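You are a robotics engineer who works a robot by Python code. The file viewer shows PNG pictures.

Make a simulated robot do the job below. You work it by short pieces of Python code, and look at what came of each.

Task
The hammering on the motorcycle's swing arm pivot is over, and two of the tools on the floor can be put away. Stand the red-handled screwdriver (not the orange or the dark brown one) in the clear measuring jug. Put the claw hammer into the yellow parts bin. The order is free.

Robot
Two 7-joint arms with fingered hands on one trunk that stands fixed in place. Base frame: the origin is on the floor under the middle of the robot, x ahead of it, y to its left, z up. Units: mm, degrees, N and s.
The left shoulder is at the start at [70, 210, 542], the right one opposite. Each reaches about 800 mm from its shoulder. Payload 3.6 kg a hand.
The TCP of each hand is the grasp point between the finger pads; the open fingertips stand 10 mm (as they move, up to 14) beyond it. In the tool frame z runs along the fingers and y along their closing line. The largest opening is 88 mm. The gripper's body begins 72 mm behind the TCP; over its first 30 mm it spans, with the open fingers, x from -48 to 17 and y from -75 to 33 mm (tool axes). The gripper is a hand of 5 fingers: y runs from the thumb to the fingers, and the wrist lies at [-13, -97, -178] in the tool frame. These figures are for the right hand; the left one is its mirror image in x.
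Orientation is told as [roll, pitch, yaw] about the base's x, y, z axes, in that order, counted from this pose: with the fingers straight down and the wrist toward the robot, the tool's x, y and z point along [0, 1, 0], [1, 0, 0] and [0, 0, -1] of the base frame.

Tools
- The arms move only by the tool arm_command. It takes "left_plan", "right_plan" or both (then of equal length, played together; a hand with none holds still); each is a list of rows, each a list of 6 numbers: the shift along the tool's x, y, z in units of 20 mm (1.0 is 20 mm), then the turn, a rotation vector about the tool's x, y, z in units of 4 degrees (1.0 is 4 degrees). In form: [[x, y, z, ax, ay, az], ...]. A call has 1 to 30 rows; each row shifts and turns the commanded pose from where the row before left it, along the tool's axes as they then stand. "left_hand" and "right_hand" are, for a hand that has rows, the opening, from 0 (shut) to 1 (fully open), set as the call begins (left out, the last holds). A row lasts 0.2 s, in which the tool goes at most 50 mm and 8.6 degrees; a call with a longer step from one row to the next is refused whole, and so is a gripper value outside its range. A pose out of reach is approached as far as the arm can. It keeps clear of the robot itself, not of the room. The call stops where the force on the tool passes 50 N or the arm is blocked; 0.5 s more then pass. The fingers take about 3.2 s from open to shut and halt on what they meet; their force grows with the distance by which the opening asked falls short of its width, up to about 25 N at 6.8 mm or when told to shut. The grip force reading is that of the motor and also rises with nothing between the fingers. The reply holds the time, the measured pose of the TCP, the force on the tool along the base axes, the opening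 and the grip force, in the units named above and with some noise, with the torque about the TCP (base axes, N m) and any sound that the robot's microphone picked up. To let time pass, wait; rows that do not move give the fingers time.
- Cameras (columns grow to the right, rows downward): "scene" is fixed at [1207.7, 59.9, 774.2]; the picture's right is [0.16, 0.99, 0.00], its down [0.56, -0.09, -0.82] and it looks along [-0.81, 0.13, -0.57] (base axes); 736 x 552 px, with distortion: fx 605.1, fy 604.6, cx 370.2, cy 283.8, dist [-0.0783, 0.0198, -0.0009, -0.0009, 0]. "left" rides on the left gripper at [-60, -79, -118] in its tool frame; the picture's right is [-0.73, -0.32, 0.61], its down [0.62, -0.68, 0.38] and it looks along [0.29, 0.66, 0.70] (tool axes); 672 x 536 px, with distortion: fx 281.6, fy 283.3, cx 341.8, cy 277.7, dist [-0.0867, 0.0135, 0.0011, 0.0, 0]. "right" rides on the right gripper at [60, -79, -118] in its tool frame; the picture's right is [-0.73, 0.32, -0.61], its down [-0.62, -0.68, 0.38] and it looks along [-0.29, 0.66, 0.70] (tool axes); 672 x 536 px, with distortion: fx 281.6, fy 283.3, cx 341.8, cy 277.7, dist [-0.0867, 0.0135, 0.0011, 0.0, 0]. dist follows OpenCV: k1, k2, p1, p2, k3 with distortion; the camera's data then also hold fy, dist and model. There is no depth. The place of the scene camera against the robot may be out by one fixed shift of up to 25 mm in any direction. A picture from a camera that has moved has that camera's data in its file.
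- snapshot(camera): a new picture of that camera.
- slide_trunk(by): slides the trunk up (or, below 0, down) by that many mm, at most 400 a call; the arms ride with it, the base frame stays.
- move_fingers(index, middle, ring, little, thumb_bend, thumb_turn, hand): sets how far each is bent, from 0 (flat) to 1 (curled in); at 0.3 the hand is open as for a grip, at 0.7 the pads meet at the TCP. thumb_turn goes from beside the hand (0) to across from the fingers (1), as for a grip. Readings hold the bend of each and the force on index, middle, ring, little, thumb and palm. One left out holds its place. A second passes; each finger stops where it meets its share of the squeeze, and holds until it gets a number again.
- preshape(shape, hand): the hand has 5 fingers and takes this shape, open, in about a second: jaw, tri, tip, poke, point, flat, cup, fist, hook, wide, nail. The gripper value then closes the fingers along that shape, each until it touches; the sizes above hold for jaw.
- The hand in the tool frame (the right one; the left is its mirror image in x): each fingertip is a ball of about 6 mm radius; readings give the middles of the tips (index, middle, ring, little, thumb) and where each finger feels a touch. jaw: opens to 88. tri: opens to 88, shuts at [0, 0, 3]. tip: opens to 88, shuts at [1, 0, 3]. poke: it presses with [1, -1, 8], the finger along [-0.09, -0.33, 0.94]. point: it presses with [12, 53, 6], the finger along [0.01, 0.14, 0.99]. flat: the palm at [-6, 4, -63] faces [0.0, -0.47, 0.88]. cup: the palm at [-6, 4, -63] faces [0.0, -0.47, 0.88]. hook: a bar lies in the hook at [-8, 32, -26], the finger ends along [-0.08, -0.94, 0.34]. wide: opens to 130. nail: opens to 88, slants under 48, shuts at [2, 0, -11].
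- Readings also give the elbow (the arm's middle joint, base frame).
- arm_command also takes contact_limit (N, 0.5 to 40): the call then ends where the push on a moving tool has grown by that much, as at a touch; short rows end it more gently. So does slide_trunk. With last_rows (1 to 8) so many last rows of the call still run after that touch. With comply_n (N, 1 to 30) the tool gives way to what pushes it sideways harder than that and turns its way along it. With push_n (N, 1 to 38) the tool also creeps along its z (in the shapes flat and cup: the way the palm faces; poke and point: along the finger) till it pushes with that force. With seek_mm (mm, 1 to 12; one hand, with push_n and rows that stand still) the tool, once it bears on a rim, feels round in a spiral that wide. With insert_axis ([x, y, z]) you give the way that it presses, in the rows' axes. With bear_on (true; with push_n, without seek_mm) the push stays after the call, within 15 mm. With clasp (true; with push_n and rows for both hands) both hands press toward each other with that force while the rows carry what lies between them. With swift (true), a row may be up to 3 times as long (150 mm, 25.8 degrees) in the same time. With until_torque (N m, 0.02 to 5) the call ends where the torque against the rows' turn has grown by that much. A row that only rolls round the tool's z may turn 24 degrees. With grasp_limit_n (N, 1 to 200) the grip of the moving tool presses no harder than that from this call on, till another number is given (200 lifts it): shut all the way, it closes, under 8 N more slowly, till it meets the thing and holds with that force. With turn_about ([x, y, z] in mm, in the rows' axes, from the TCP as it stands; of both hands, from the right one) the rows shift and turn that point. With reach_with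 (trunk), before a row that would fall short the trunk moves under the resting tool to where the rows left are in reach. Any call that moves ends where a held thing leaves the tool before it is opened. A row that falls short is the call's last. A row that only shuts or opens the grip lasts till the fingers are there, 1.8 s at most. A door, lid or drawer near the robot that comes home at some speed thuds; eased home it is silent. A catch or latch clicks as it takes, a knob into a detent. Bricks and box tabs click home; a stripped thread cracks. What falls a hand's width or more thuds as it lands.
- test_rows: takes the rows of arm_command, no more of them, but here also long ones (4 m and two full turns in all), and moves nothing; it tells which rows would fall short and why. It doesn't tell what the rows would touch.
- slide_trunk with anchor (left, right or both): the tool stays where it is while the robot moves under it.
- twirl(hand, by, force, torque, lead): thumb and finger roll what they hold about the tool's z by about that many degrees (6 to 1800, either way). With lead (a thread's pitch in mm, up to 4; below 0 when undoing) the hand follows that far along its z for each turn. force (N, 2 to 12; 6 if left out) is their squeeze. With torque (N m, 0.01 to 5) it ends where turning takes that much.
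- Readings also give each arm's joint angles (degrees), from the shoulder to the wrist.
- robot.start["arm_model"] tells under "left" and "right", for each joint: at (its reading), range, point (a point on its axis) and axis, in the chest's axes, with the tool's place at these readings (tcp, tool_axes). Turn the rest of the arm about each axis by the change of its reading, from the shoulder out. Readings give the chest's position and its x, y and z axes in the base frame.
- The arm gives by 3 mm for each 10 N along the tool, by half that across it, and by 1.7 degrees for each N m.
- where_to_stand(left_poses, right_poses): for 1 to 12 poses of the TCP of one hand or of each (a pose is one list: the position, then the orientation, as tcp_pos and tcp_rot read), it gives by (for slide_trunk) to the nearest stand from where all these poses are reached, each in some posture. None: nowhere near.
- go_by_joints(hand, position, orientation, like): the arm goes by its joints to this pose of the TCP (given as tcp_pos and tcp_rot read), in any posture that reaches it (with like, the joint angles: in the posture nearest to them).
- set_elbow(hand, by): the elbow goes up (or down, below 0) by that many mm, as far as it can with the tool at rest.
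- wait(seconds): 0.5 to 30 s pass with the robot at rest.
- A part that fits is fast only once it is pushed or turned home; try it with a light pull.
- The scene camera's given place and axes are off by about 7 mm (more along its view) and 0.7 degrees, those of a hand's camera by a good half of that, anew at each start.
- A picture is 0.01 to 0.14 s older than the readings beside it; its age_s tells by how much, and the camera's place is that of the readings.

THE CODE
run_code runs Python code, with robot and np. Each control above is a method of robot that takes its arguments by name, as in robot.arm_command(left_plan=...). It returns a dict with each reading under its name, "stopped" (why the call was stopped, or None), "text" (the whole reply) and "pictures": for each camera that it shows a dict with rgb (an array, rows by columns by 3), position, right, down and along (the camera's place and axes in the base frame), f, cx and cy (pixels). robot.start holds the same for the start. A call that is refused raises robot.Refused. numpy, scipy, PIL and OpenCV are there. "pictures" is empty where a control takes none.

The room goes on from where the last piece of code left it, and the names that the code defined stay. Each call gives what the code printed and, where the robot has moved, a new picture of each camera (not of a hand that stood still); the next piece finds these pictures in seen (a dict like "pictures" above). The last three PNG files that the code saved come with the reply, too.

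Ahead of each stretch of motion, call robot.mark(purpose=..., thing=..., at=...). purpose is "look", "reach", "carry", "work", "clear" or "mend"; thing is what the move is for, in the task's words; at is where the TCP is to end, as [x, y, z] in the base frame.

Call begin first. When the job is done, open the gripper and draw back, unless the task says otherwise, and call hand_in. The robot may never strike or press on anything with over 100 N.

Request:
begin()

```text
The code runs in /workdir/runs/start0.
t: 0.0
left_tcp_pos: [364.4, 435.4, 398.7]
left_tcp_rot: [-0.1, 0.0, -0.1]
left_force: [0.2, -0.5, -0.4]
left_ft_torque: [0.01, 0.01, 0.01]
left_gripper_width: 87.6
left_gripper_force: 0.1
left_shape: jaw
left_bend: [0.3, 0.3, 0.3, 0.3, 0.3, 0.97]
left_finger forces: [0.1, 0.0, 0.0, 0.1, 0.0, 0.1]
left_fingertips: [[-4.7, 48.6, 1.5], [8.5, 50.3, 2.9], [23.0, 50.5, 0.7], [36.2, 47.7, -16.5], [0.3, -49.7, 0.8]]
left_joint angles: [45.6, 120.8, -53.5, 129.1, 91.7, -38.7, 20.8]
left_elbow: [-17.6, 483.7, 650.5]
right_tcp_pos: [483.7, 77.3, 449.8]
right_tcp_rot: [0.0, 0.1, 0.2]
right_force: [0.0, 0.4, -0.1]
right_ft_torque: [0.01, 0.0, -0.02]
right_gripper_width: 87.5
right_gripper_force: 0.2
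right_shape: jaw
right_bend: [0.3, 0.3, 0.3, 0.3, 0.3, 0.97]
right_finger forces: [0.0, 0.0, 0.1, 0.0, 0.0, 0.0]
right_fingertips: [[5.3, 49.0, 1.6], [-8.7, 49.9, 3.0], [-23.7, 49.9, -0.2], [-35.7, 47.7, -15.8], [0.0, -49.3, 0.9]]
right_joint angles: [115.2, 7.8, -100.1, 100.5, -103.9, 80.8, -85.2]
right_elbow: [349.8, -222.1, 669.9]
trunk travel left (down, up): [-78.0, 862.0]
chest position: [0.9, 1.1, 540.9]
chest axes: [[1.0, 0.0004, -0.0018], [-0.0004, 1.0, -0.0017], [0.0018, 0.0017, 1.0]]
at 0 s; pictures: scene, right, left
```

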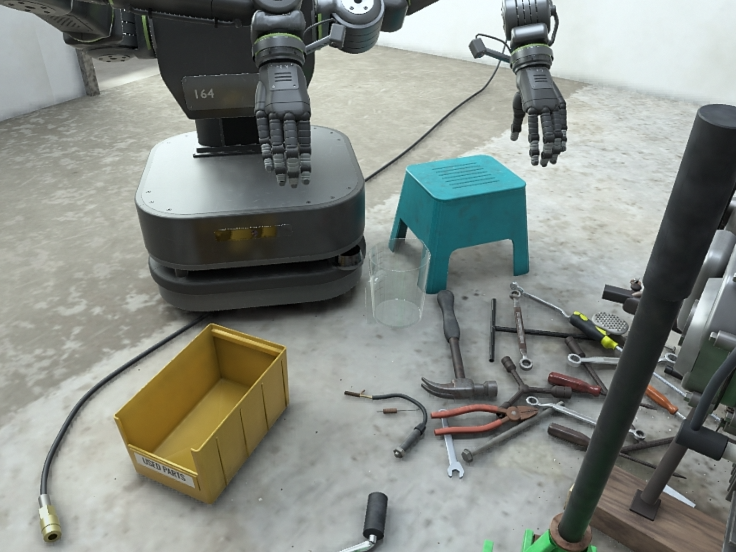

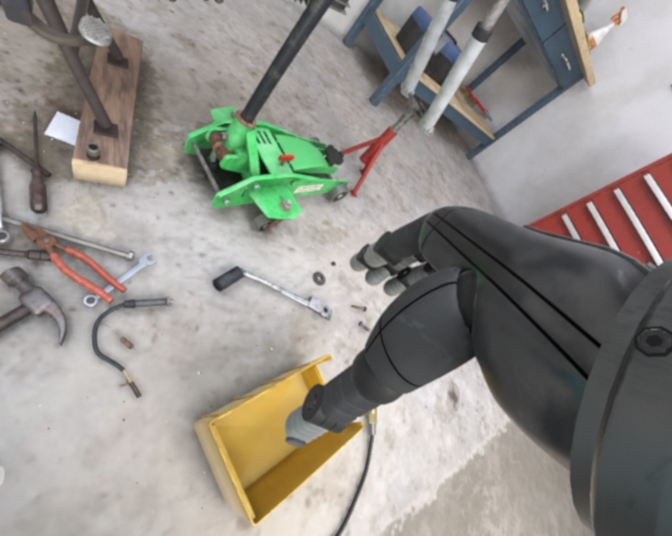

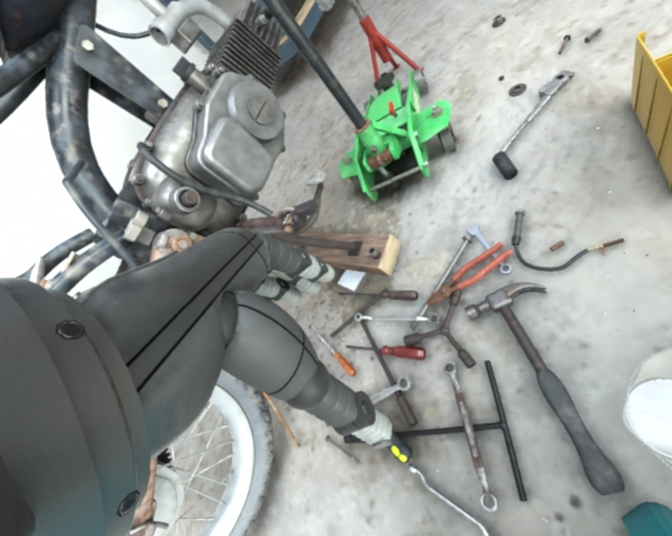

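```python
import cv2, json
from PIL import Image
S=robot.start
print(S.keys())
for k,p in S['pictures'].items():
    print(k,{a:(b if a!='rgb' else b.shape) for a,b in p.items()})
print(json.dumps(S['arm_model'],default=str))
def crop(p,box,sc,name):
    im=Image.fromarray(p['rgb'] if isinstance(p,dict) else p).crop(box)
    im=im.resize((int(im.width*sc),int(im.height*sc)),Image.LANCZOS); im.save(name); return im
P0=S['pictures']
crop(P0['scene'],(350,220,736,500),3.5,'a.png')
crop(P0['left'],(290,200,672,536),3.2,'b.png')
crop(P0['scene'],(90,300,330,520),4,'c.png')
```

```text
dict_keys(['stopped', 'text', 't', 'left_tcp_pos', 'left_tcp_rot', 'left_force', 'left_ft_torque', 'left_gripper_width', 'left_gripper_force', 'left_shape', 'left_bend', 'left_finger forces', 'left_fingertips', 'left_joint angles', 'left_elbow', 'right_tcp_pos', 'right_tcp_rot', 'right_force', 'right_ft_torque', 'right_gripper_width', 'right_gripper_force', 'right_shape', 'right_bend', 'right_finger forces', 'right_fingertips', 'right_joint angles', 'right_elbow', 'trunk travel left (down, up)', 'chest position', 'chest axes', 'pictures', 'arm_model'])
scene {'position': array([1207.7,   59.9,  774.2]), 'right': array([0.1629, 0.9866, 0.    ]), 'down': array([ 0.5585, -0.0922, -0.8244]), 'along': array([-0.8134,  0.1343, -0.566 ]), 'f': 605.1, 'cx': 370.2, 'cy': 283.8, 'fy': 604.6, 'dist': array([-0.0783,  0.0198, -0.0009, -0.0009,  0.    ]), 'model': 'radial', 'age_s': 0.051, 'rgb': (552, 736, 3)}
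right {'position': array([405.1, 137.8, 567.7]), 'right': array([ 0.3244, -0.7255,  0.6071]), 'down': array([-0.6801, -0.625 , -0.3834]), 'along': array([ 0.6575, -0.2884, -0.696 ]), 'f': 281.6, 'cx': 341.8, 'cy': 277.7, 'fy': 283.3, 'dist': array([-0.0867,  0.0135,  0.0011,  0.    ,  0.    ]), 'model': 'radial', 'age_s': 0.041, 'rgb': (536, 672, 3)}
left {'position': array([284. , 377.2, 516.5]), 'right': array([-0.3232, -0.7275, -0.6051]), 'down': array([-0.6817,  0.6226, -0.3844]), 'along': array([ 0.6564,  0.2883, -0.6972]), 'f': 281.6, 'cx': 341.8, 'cy': 277.7, 'fy': 283.3, 'dist': array([-0.0867,  0.0135,  0.0011,  0.    ,  0.    ]), 'model': 'radial', 'age_s': 0.044, 'rgb': (536, 672, 3)}
{"left": {"at": [45.59, 120.81, -53.46, 129.05, 91.71, -38.66, 20.77], "range": [[-66.0, 170.0], [-23.0, 147.0], [-147.0, 147.0], [2.0, 144.0], [-164.0, 164.0], [-81.0, 81.0], [-172.0, 172.0]], "point": [[69.0, 141.4, 0.5], [69.0, 209.4, 0.6], [35.3, 288.4, 33.7], [-17.0, 484.6, 109.2], [78.8, 491.0, 91.3], [264.4, 447.2, 37.9], [297.7, 447.3, -5.9]], "axis": [[0.0, -1.0, -0.0017], [0.6985, -0.0012, 0.7156], [0.3666, -0.8582, -0.3592], [-0.1952, 0.3066, -0.9316], [-0.9374, 0.221, 0.2692], [-0.2825, -0.9346, -0.2163], [-0.6047, -0.0016, 0.7965]], "slides": [false, false, false, false, false, false, false], "tcp": [361.9, 435.0, -139.6], "tool_axes": [[0.0, 1.0, 0.0019], [1.0, 0.0, 0.0036], [0.0036, 0.0019, -1.0]]}, "right": {"at": [115.16, 7.78, -100.06, 100.46, -103.86, 80.8, -85.18], "range": [[-66.0, 170.0], [-23.0, 147.0], [-147.0, 147.0], [2.0, 144.0], [-164.0, 164.0], [-81.0, 81.0], [-172.0, 172.0]], "point": [[69.0, -143.3, 0.0], [69.0, -211.2, -0.1], [151.5, -223.7, 38.8], [349.6, -224.6, 126.7], [379.0, -131.6, 122.0], [384.7, 63.3, 87.4], [417.9, 63.5, 43.6]], "axis": [[0.0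, -1.0, -0.0017], [0.4268, 0.0015, -0.9043], [0.896, -0.1361, 0.4226], [-0.3988, 0.1716, 0.9008], [0.0292, 0.9842, -0.1746], [-0.7943, -0.0832, -0.6018], [0.6037, 0.0031, -0.7972]], "slides": [false, false, false, false, false, false, false], "tcp": [482.0, 76.6, -90.2], "tool_axes": [[-0.0011, 1.0, 0.003], [1.0, 0.0011, 0.0024], [0.0023, 0.003, -1.0]]}}
at 0 s; pictures: a.png, b.png, c.png
```

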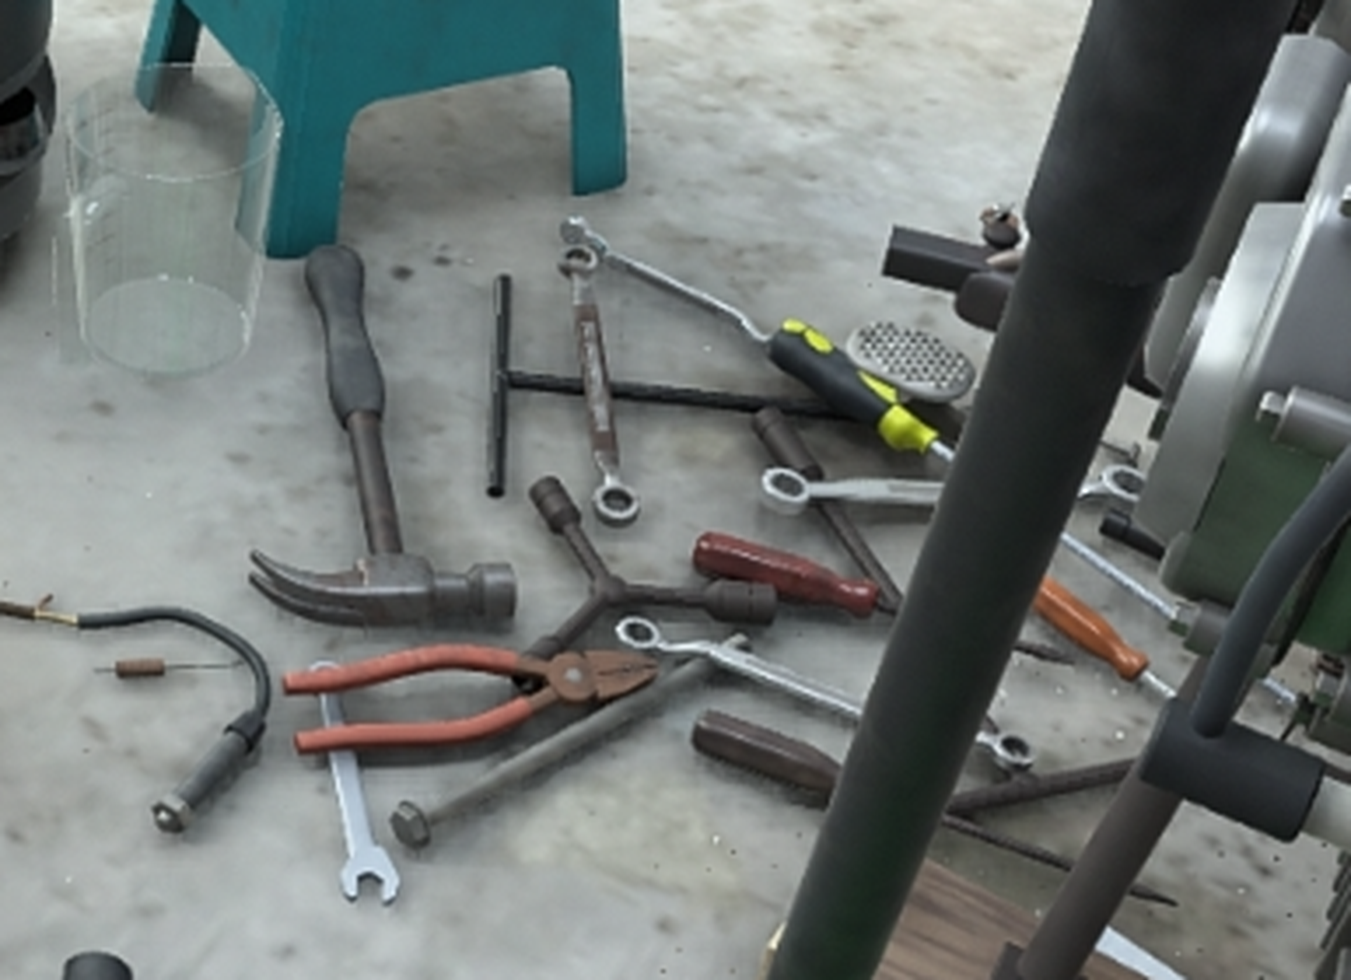

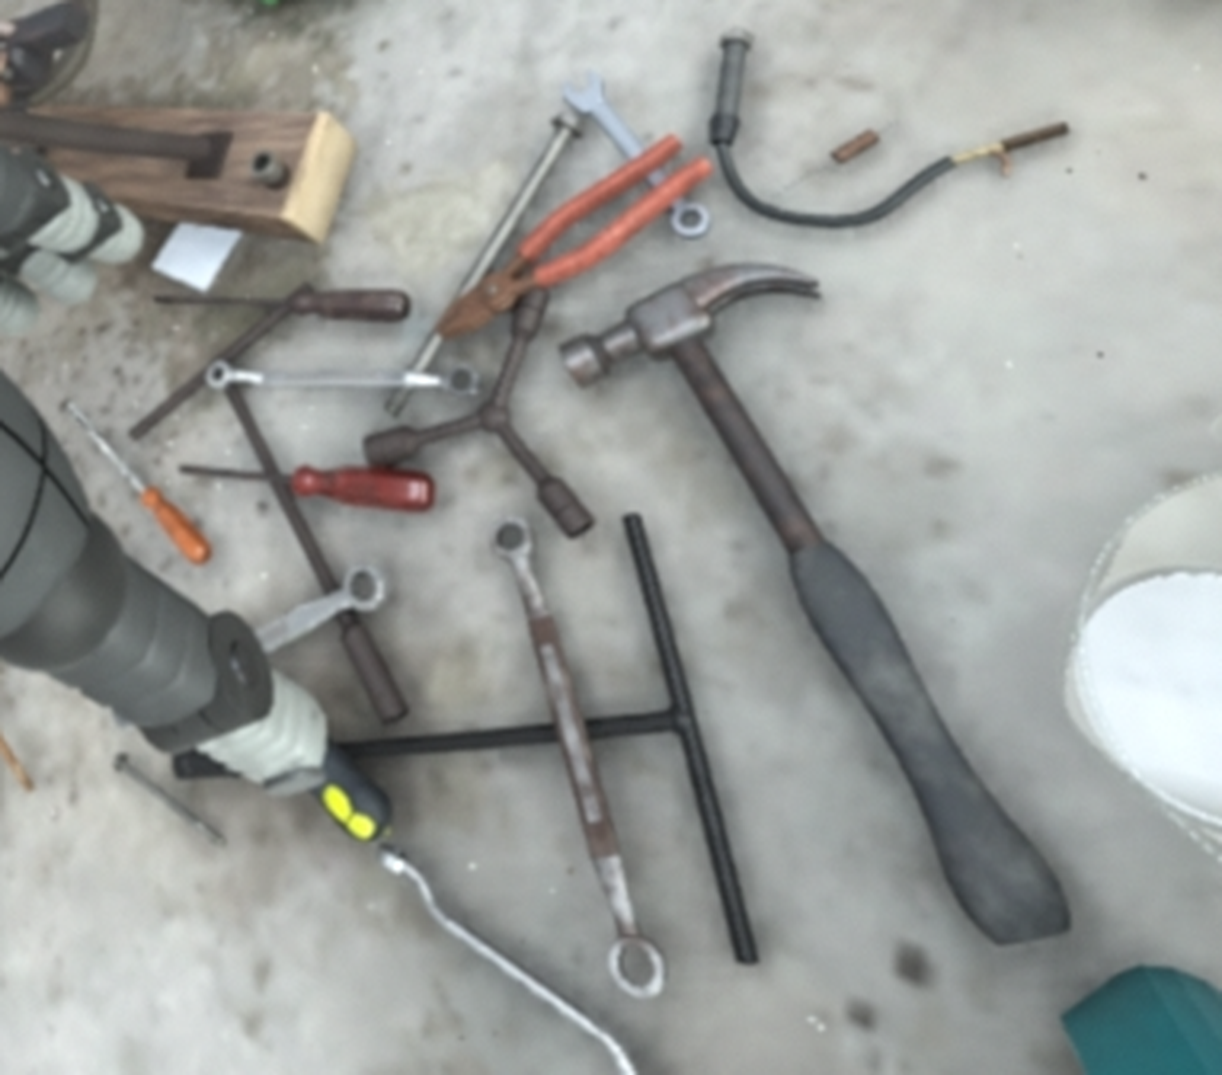

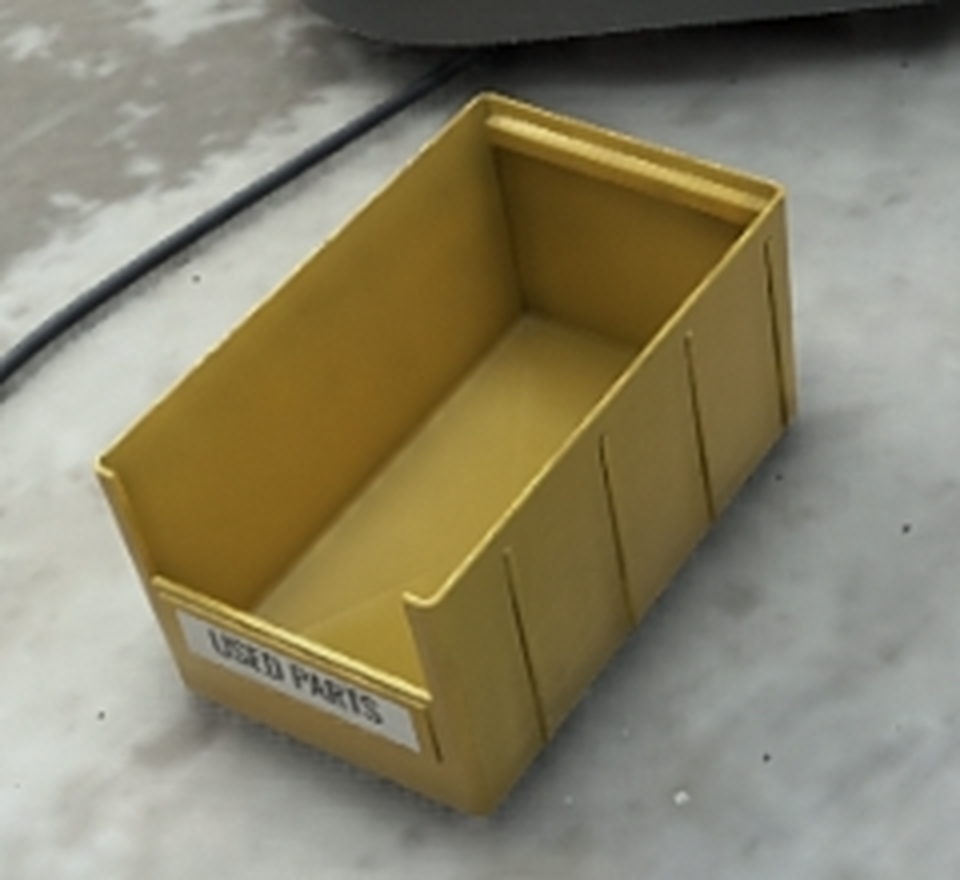

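```python
np.set_printoptions(precision=1,suppress=True,linewidth=150)
def Kmat(p): return np.array([[p['f'],0,p['cx']],[0,p.get('fy',p['f']),p['cy']],[0,0,1.]])
def Rcam(p): return np.array([p['right'],p['down'],p['along']],float)
def ray(p,uv):
    n=cv2.undistortPointsIter(np.array([[uv]],float),Kmat(p),np.array(p['dist'],float),None,None,(3,100,1e-9))[0,0]
    d=Rcam(p).T@np.array([n[0],n[1],1.]); return np.array(p['position'],float),d/np.linalg.norm(d)
def onz(p,uv,z=0):
    o,d=ray(p,uv); return o+d*(z-o[2])/d[2]
def proj(p,X):
    X=np.atleast_2d(np.array(X,float)); c=(X-p['position'])@Rcam(p).T
    u,_=cv2.projectPoints(c,np.zeros(3),np.zeros(3),Kmat(p),np.array(p['dist'],float)); return u[:,0]
def tri(*obs):
    A=np.zeros((3,3));b=np.zeros(3);rs=[]
    for p,uv in obs:
        o,d=ray(p,uv);M=np.eye(3)-np.outer(d,d);A+=M;b+=M@o;rs.append((o,M))
    X=np.linalg.solve(A,b); return X,[round(float(np.linalg.norm(M@(X-o))),1) for o,M in rs]
def A(u,v): return (350+(u+.5)/3.5-.5,220+(v+.5)/3.5-.5)
def B(u,v): return (290+(u+.5)/3.2-.5,200+(v+.5)/3.2-.5)
def C(u,v): return (90+(u+.5)/4-.5,300+(v+.5)/4-.5)
sc,lf,rt=P0['scene'],P0['left'],P0['right']
prs={'Ycenter':((610,592),(495,416)),'ring1':((615,503),(511,538)),'ring2':((578,260),(636,966)),'Tend1':((495,492),(631,517)),'Tend2':((504,277),(747,960)),
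'redbutt':((698,553),(433,489)),'redneck':((878,597),(295,481)),'redtip':((1073,661),(182,469)),'ring3':((785,487),(364,587)),'ring4':((637,632),(460,379)),'ring5':((1013,749),(219,375)),
'hbutt':((333,255),(1032,932)),'hgripend':((363,415),(811,552)),'hface':((513,590),(570,366)),'hhead':((393,575),(668,318)),'plier':((574,676),(495,291)),'spot':((401,272),(912,965)),'spot2':((444,260),(860,1015)),'cap':((140,668),(855,147)),'claw':((252,563),(818,288))}
for k,(a,b) in prs.items():
    print(k,tri((sc,A(*a)),(lf,B(*b))),onz(sc,A(*a),8),onz(lf,B(*b),8))
def ortho(p,x0,x1,y0,y1,z,s,name,grid=50):
    xs=np.arange(x1,x0,-1/s);ys=np.arange(y1,y0,-1/s)
    Y,X=np.meshgrid(ys,xs);Pn=np.stack([X.ravel(),Y.ravel(),np.full(X.size,z)],1)
    c=(Pn-p['position'])@Rcam(p).T; xn=c[:,0]/c[:,2];yn=c[:,1]/c[:,2];r2=xn*xn+yn*yn;k1,k2,p1,p2,_=p['dist']
    g=1+k1*r2+k2*r2*r2;xd=xn*g+2*p1*xn*yn+p2*(r2+2*xn*xn);yd=yn*g+p1*(r2+2*yn*yn)+2*p2*xn*yn
    u=(xd*p['f']+p['cx']);v=(yd*p['fy']+p['cy']);u[c[:,2]<1]=-10
    im=cv2.remap(p['rgb'],u.reshape(X.shape).astype('f'),v.reshape(X.shape).astype('f'),cv2.INTER_CUBIC)
    if grid:
        ov=im.copy()
        for x in range(int(np.ceil(x0/grid))*grid,int(x1),grid):
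            r=int((x1-x)*s);cv2.line(ov,(0,r),(im.shape[1],r),(0,0,255),1)
        for y in range(int(np.ceil(y0/grid))*grid,int(y1),grid):
            r=int((y1-y)*s);cv2.line(ov,(r,0),(r,im.shape[0]),(0,0,255),1)
        im=cv2.addWeighted(im,.75,ov,.25,0)
        for x in range(int(np.ceil(x0/grid))*grid,int(x1),grid): cv2.putText(im,str(x),(2,int((x1-x)*s)-2),0,.45,(255,0,0),1)
        for y in range(int(np.ceil(y0/grid))*grid,int(y1),grid): cv2.putText(im,str(y),(int((y1-y)*s)+2,12),0,.45,(255,0,0),1)
    if name: Image.fromarray(im).save(name)
    return im
ortho(lf,100,850,50,800,10,1.5,'a.png');ortho(sc,100,850,50,800,10,1.5,'b.png')
crop(rt,(170,330,400,536),4.5,'c.png')
```

```text
Ycenter (array([491.3, 449.4,  19.2]), [4.5, 4.5]) [480.9 460.    8. ] [494.3 446.5   8. ]
ring1 (array([429.9, 477.1,  20.8]), [3.1, 3.1]) [416.6 487.6   8. ] [432.6 476.5   8. ]
ring2 (array([248.1, 521. ,  46.4]), [2.6, 2.6]) [197.2 548.4   8. ] [244.5 529.9   8. ]
Tend1 (array([406.9, 419.3,  17.6]), [2.2, 2.2]) [397.  426.2   8. ] [408.5 418.    8. ]
Tend2 (array([233. , 482.9,  28.1]), [1.9, 1.9]) [206.9 496.3   8. ] [230.4 485.4   8. ]
redbutt (array([476. , 501.9,  22.6]), [5.4, 5.4]) [461.4 516.6   8. ] [479.7 500.    8. ]
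redneck (array([527.8, 574.7,  27.3]), [6.5, 6.5]) [508.9 595.9   8. ] [534.7 575.4   8. ]
redtip (array([585.7, 648.5,  25.1]), [8.2, 8.2]) [569.  672.5   8. ] [592.2 648.5   8. ]
ring3 (array([447.6, 561.5,  33.4]), [5.1, 5.1]) [420.5 584.8   8. ] [454.3 565.5   8. ]
ring4 (array([521.2, 453. ,  19.9]), [3.5, 3.5]) [510.5 463.    8. ] [525.5 451.3   8. ]
ring5 (array([629.2, 593.6,  22.6]), [7.0, 7.0]) [616.5 612.6   8. ] [635.8 592.3   8. ]
hbutt (array([206.6, 384.9,  37.4]), [0.2, 0.2]) [166.6 397.7   8. ] [201.9 385.5   8. ]
hgripend (array([349.4, 362.4,  32.2]), [1.0, 1.0]) [321.7 373.3   8. ] [352.3 360.6   8. ]
hface (array([487.1, 399.1,  25.4]), [3.9, 3.9]) [470.9 411.1   8. ] [492.8 396.    8. ]
hhead (array([473.6, 342.6,  32.5]), [1.4, 1.4]) [449.7 353.3   8. ] [482.7 339.5   8. ]
plier (array([549.9, 407.2,  27.1]), [4.7, 4.7]) [533.6 421.1   8. ] [558.4 403.7   8. ]
spot (array([209.4, 428.1,  21.7]), [0.1, 0.1]) [191.2 434.6   8. ] [207.4 429.6   8. ]
spot2 (array([202.6, 456.2,  22.6]), [1.0, 1.0]) [183.3 465.    8. ] [199.9 457.5   8. ]
cap (array([495.9, 211.6,  11.8]), [0.4, 0.4]) [492.1 212.    8. ] [497.6 210.8   8. ]
claw (array([444.7, 278.5,  23.8]), [0.2, 0.2]) [428.8 283.4   8. ] [449.8 275.1   8. ]
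at 0 s; pictures: a.png, b.png, c.png
```

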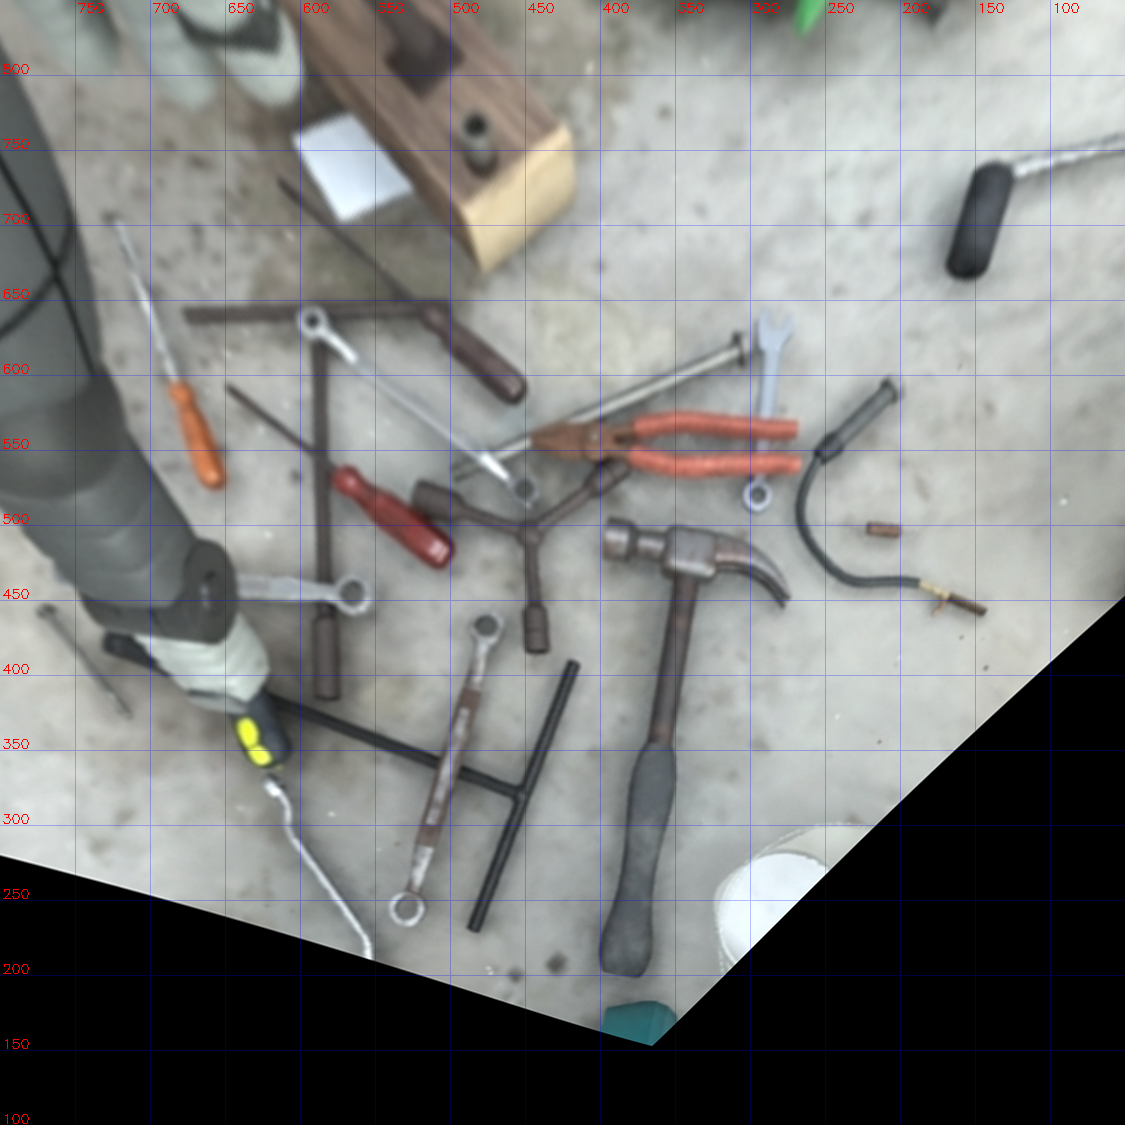

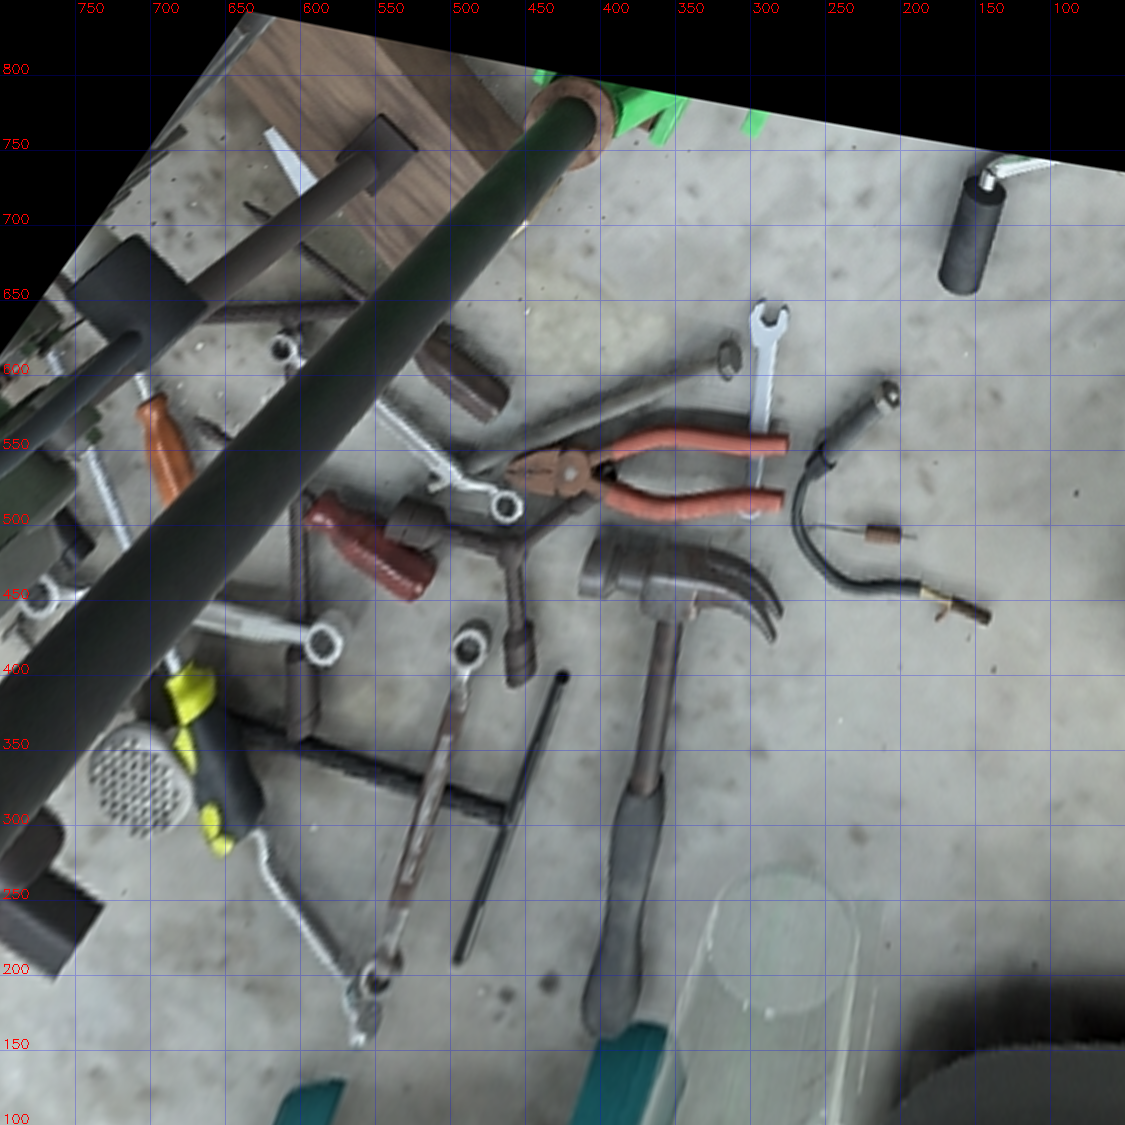

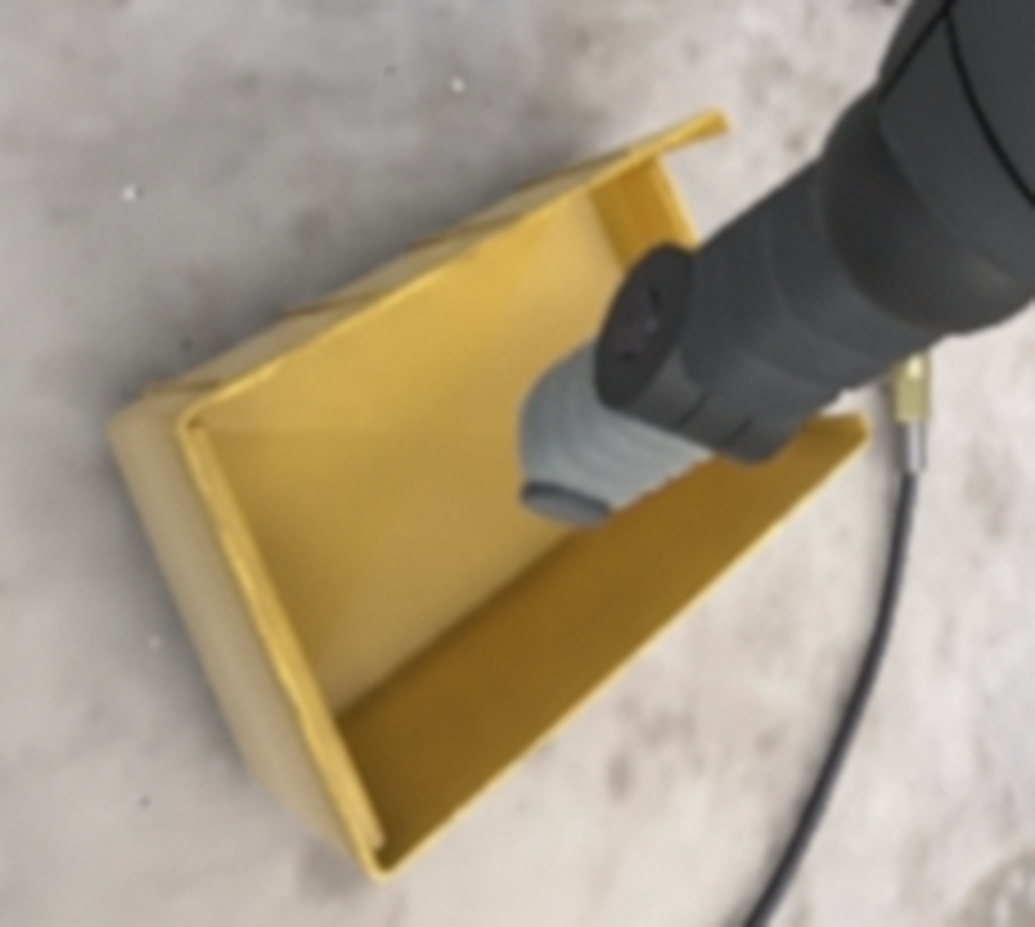

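```python
def snap(cam,n=6):
    ps=[robot.snapshot(camera=cam)['pictures'][cam] for _ in range(n)]
    p=dict(ps[-1]); p['rgb']=np.mean([q['rgb'].astype(float) for q in ps],0).round().astype(np.uint8)
    for k in ['position','right','down','along']: p[k]=np.mean([q[k] for q in ps],0)
    return p
r=robot.snapshot(camera='scene');print(r['text'])
sc,lf,rt=snap('scene'),snap('left'),snap('right')
print(lf['position'],rt['position'])
ortho(rt,150,900,-200,600,0,1.5,'a.png');ortho(sc,150,900,-200,600,0,1.5,'b.png');ortho(lf,150,900,-200,600,0,1.5,'c.png');
```

```text
taken
[284.  377.2 516.5] [405.1 137.8 567.7]
at 0 s; pictures: a.png, b.png, c.png
```

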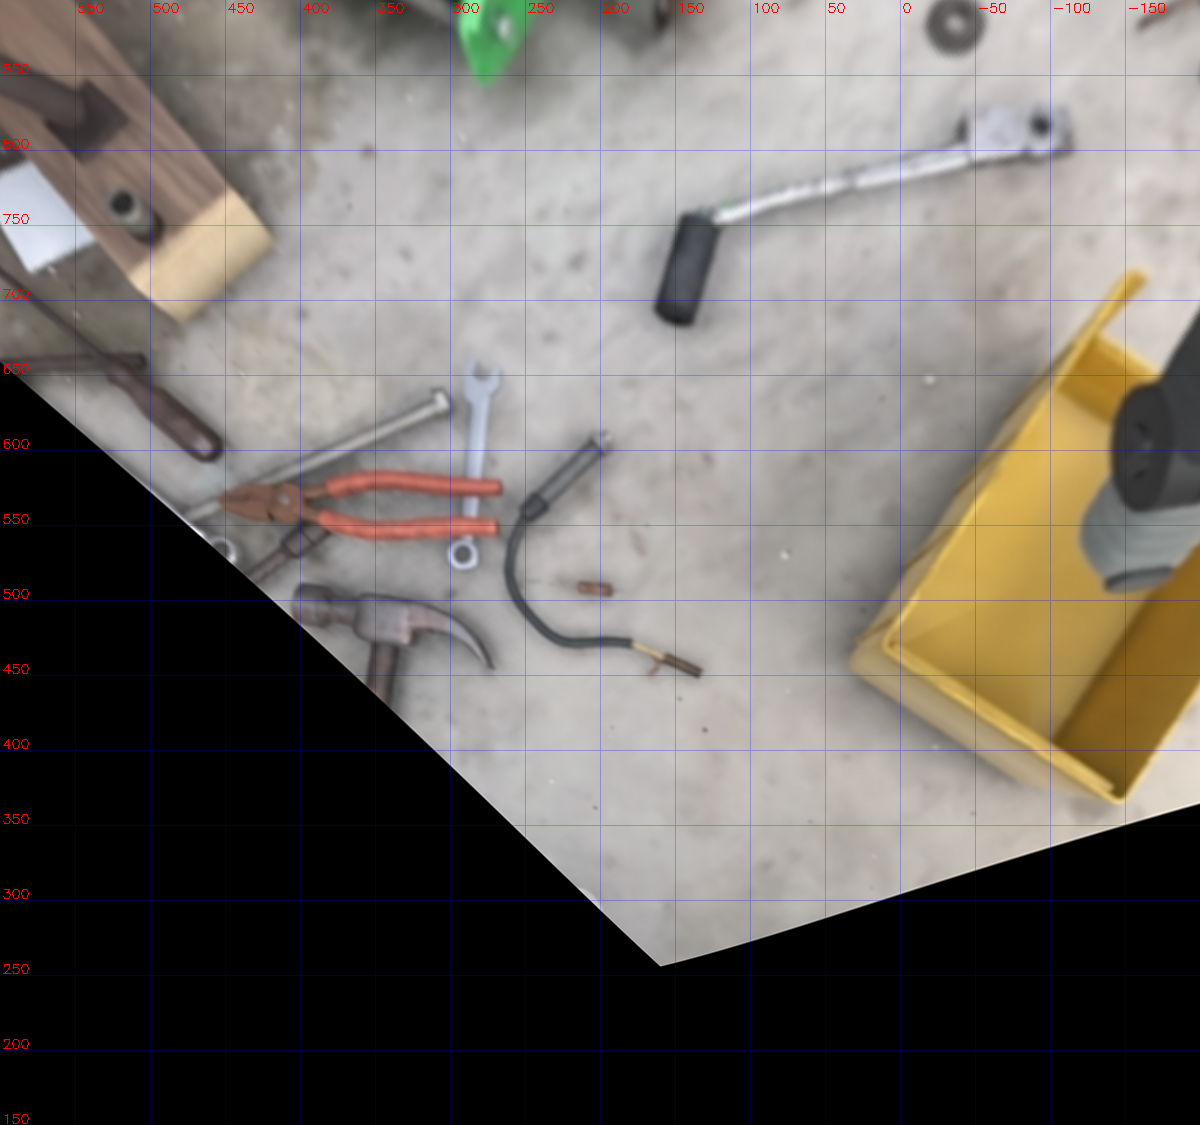

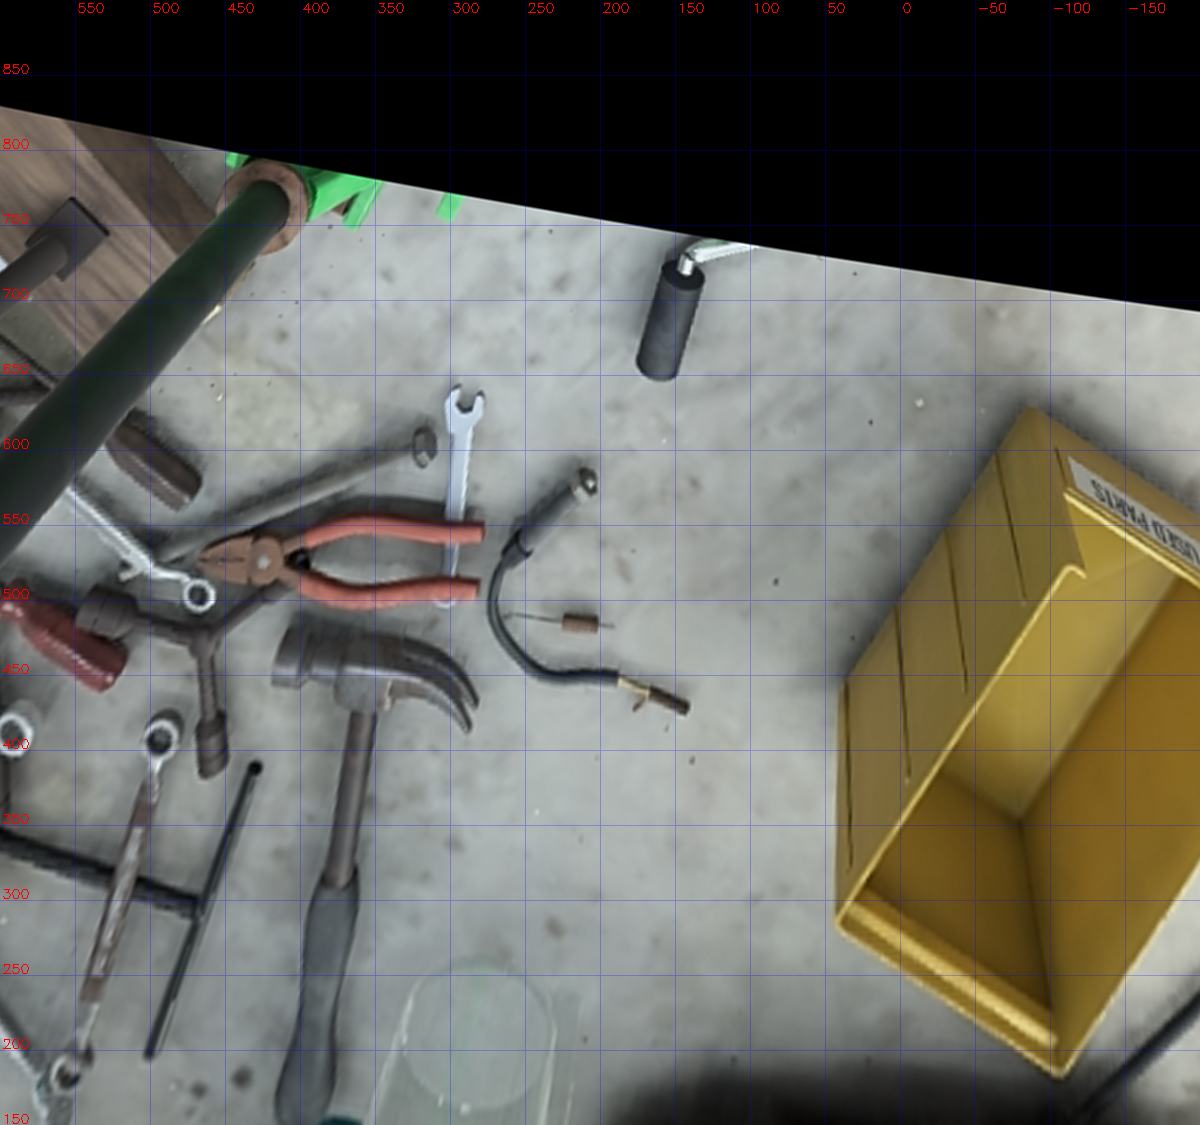

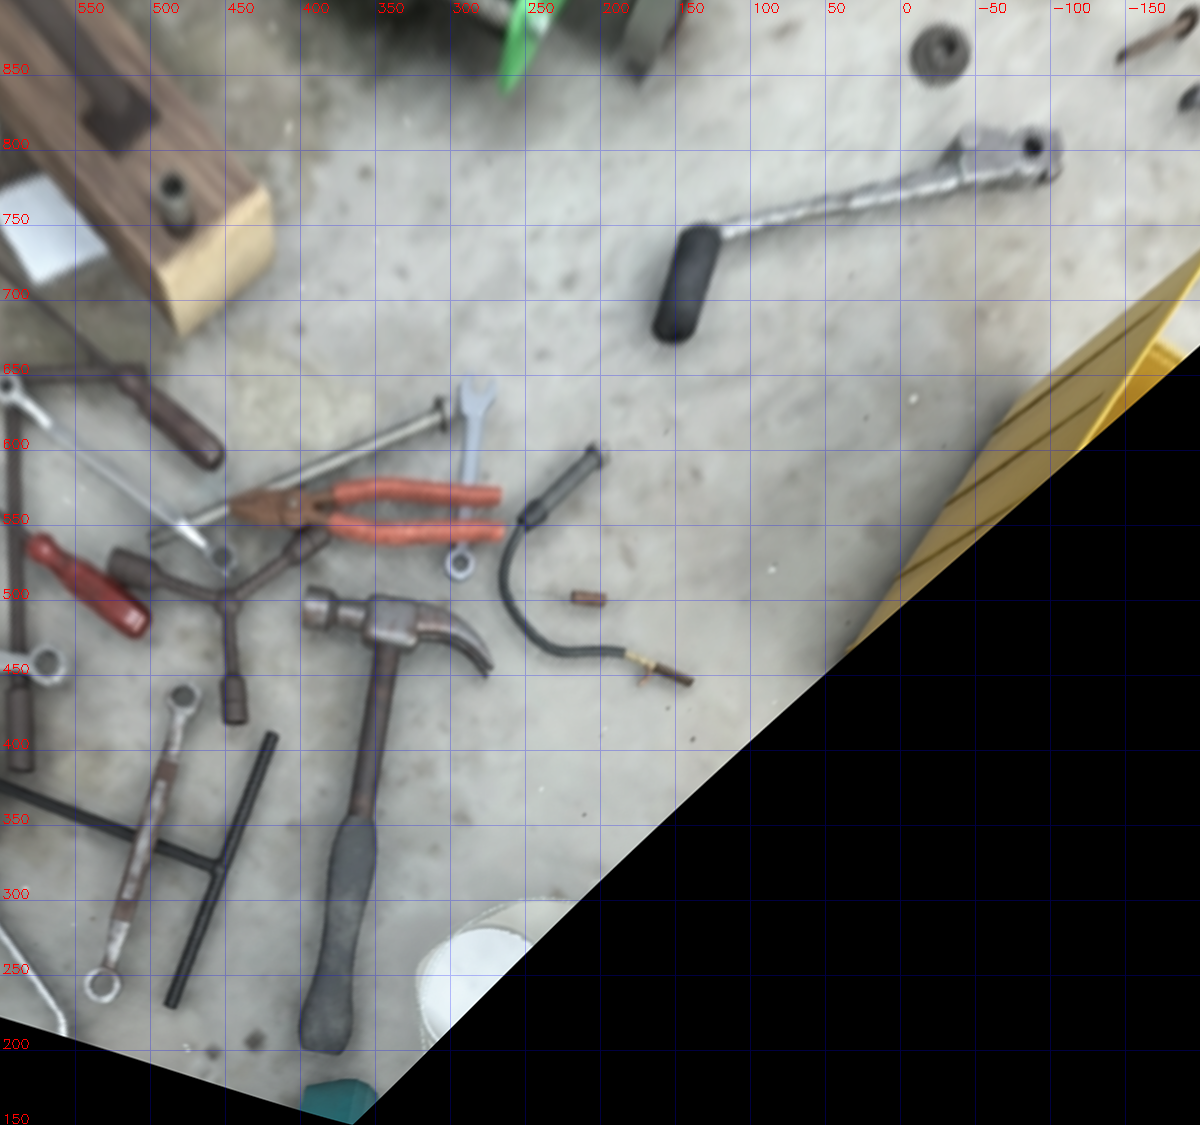

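```python
from scipy.spatial.transform import Rotation as Ro, Slerp
from scipy.optimize import least_squares
R0=np.array([[0,1,0],[1,0,0],[0,0,-1.]]).T
def Rof(rpy): return Ro.from_euler('xyz',rpy,degrees=True).as_matrix()@R0
def rpyof(R): return Ro.from_matrix(R@R0.T).as_euler('xyz',degrees=True)
def tips(r,h): return np.array(r[h+'_tcp_pos'])+np.array(r[h+'_fingertips'])@Rof(r[h+'_tcp_rot']).T
def show(p,box,s,name,pts=(),lines=(),col=(255,0,0)):
    im=np.array(Image.fromarray(p['rgb']).crop(box).resize((int((box[2]-box[0])*s),int((box[3]-box[1])*s)),Image.LANCZOS))
    f=lambda X:((proj(p,X)-box[:2]+.5)*s-.5)
    if len(pts):
        for u in f(pts): cv2.circle(im,(int(round(u[0])),int(round(u[1]))),3,col,-1)
    for L in lines: cv2.polylines(im,[f(L).round().astype(np.int32)],False,col,1)
    if name: Image.fromarray(im).save(name)
    return im
a=show(sc,(240,110,330,200),7,None,tips(S,'right'));b=show(sc,(495,90,585,180),7,None,tips(S,'left'))
Image.fromarray(np.hstack([a,b])).save('a.png')
a=show(lf,(250,220,420,470),4,None,tips(S,'left'));b=show(rt,(260,220,430,470),4,None,tips(S,'right'))
Image.fromarray(np.hstack([a,b])).save('b.png')
crop(sc,(0,0,736,552),2,'c.png')
```

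```text
at 0 s; pictures: a.png, b.png, c.png
```

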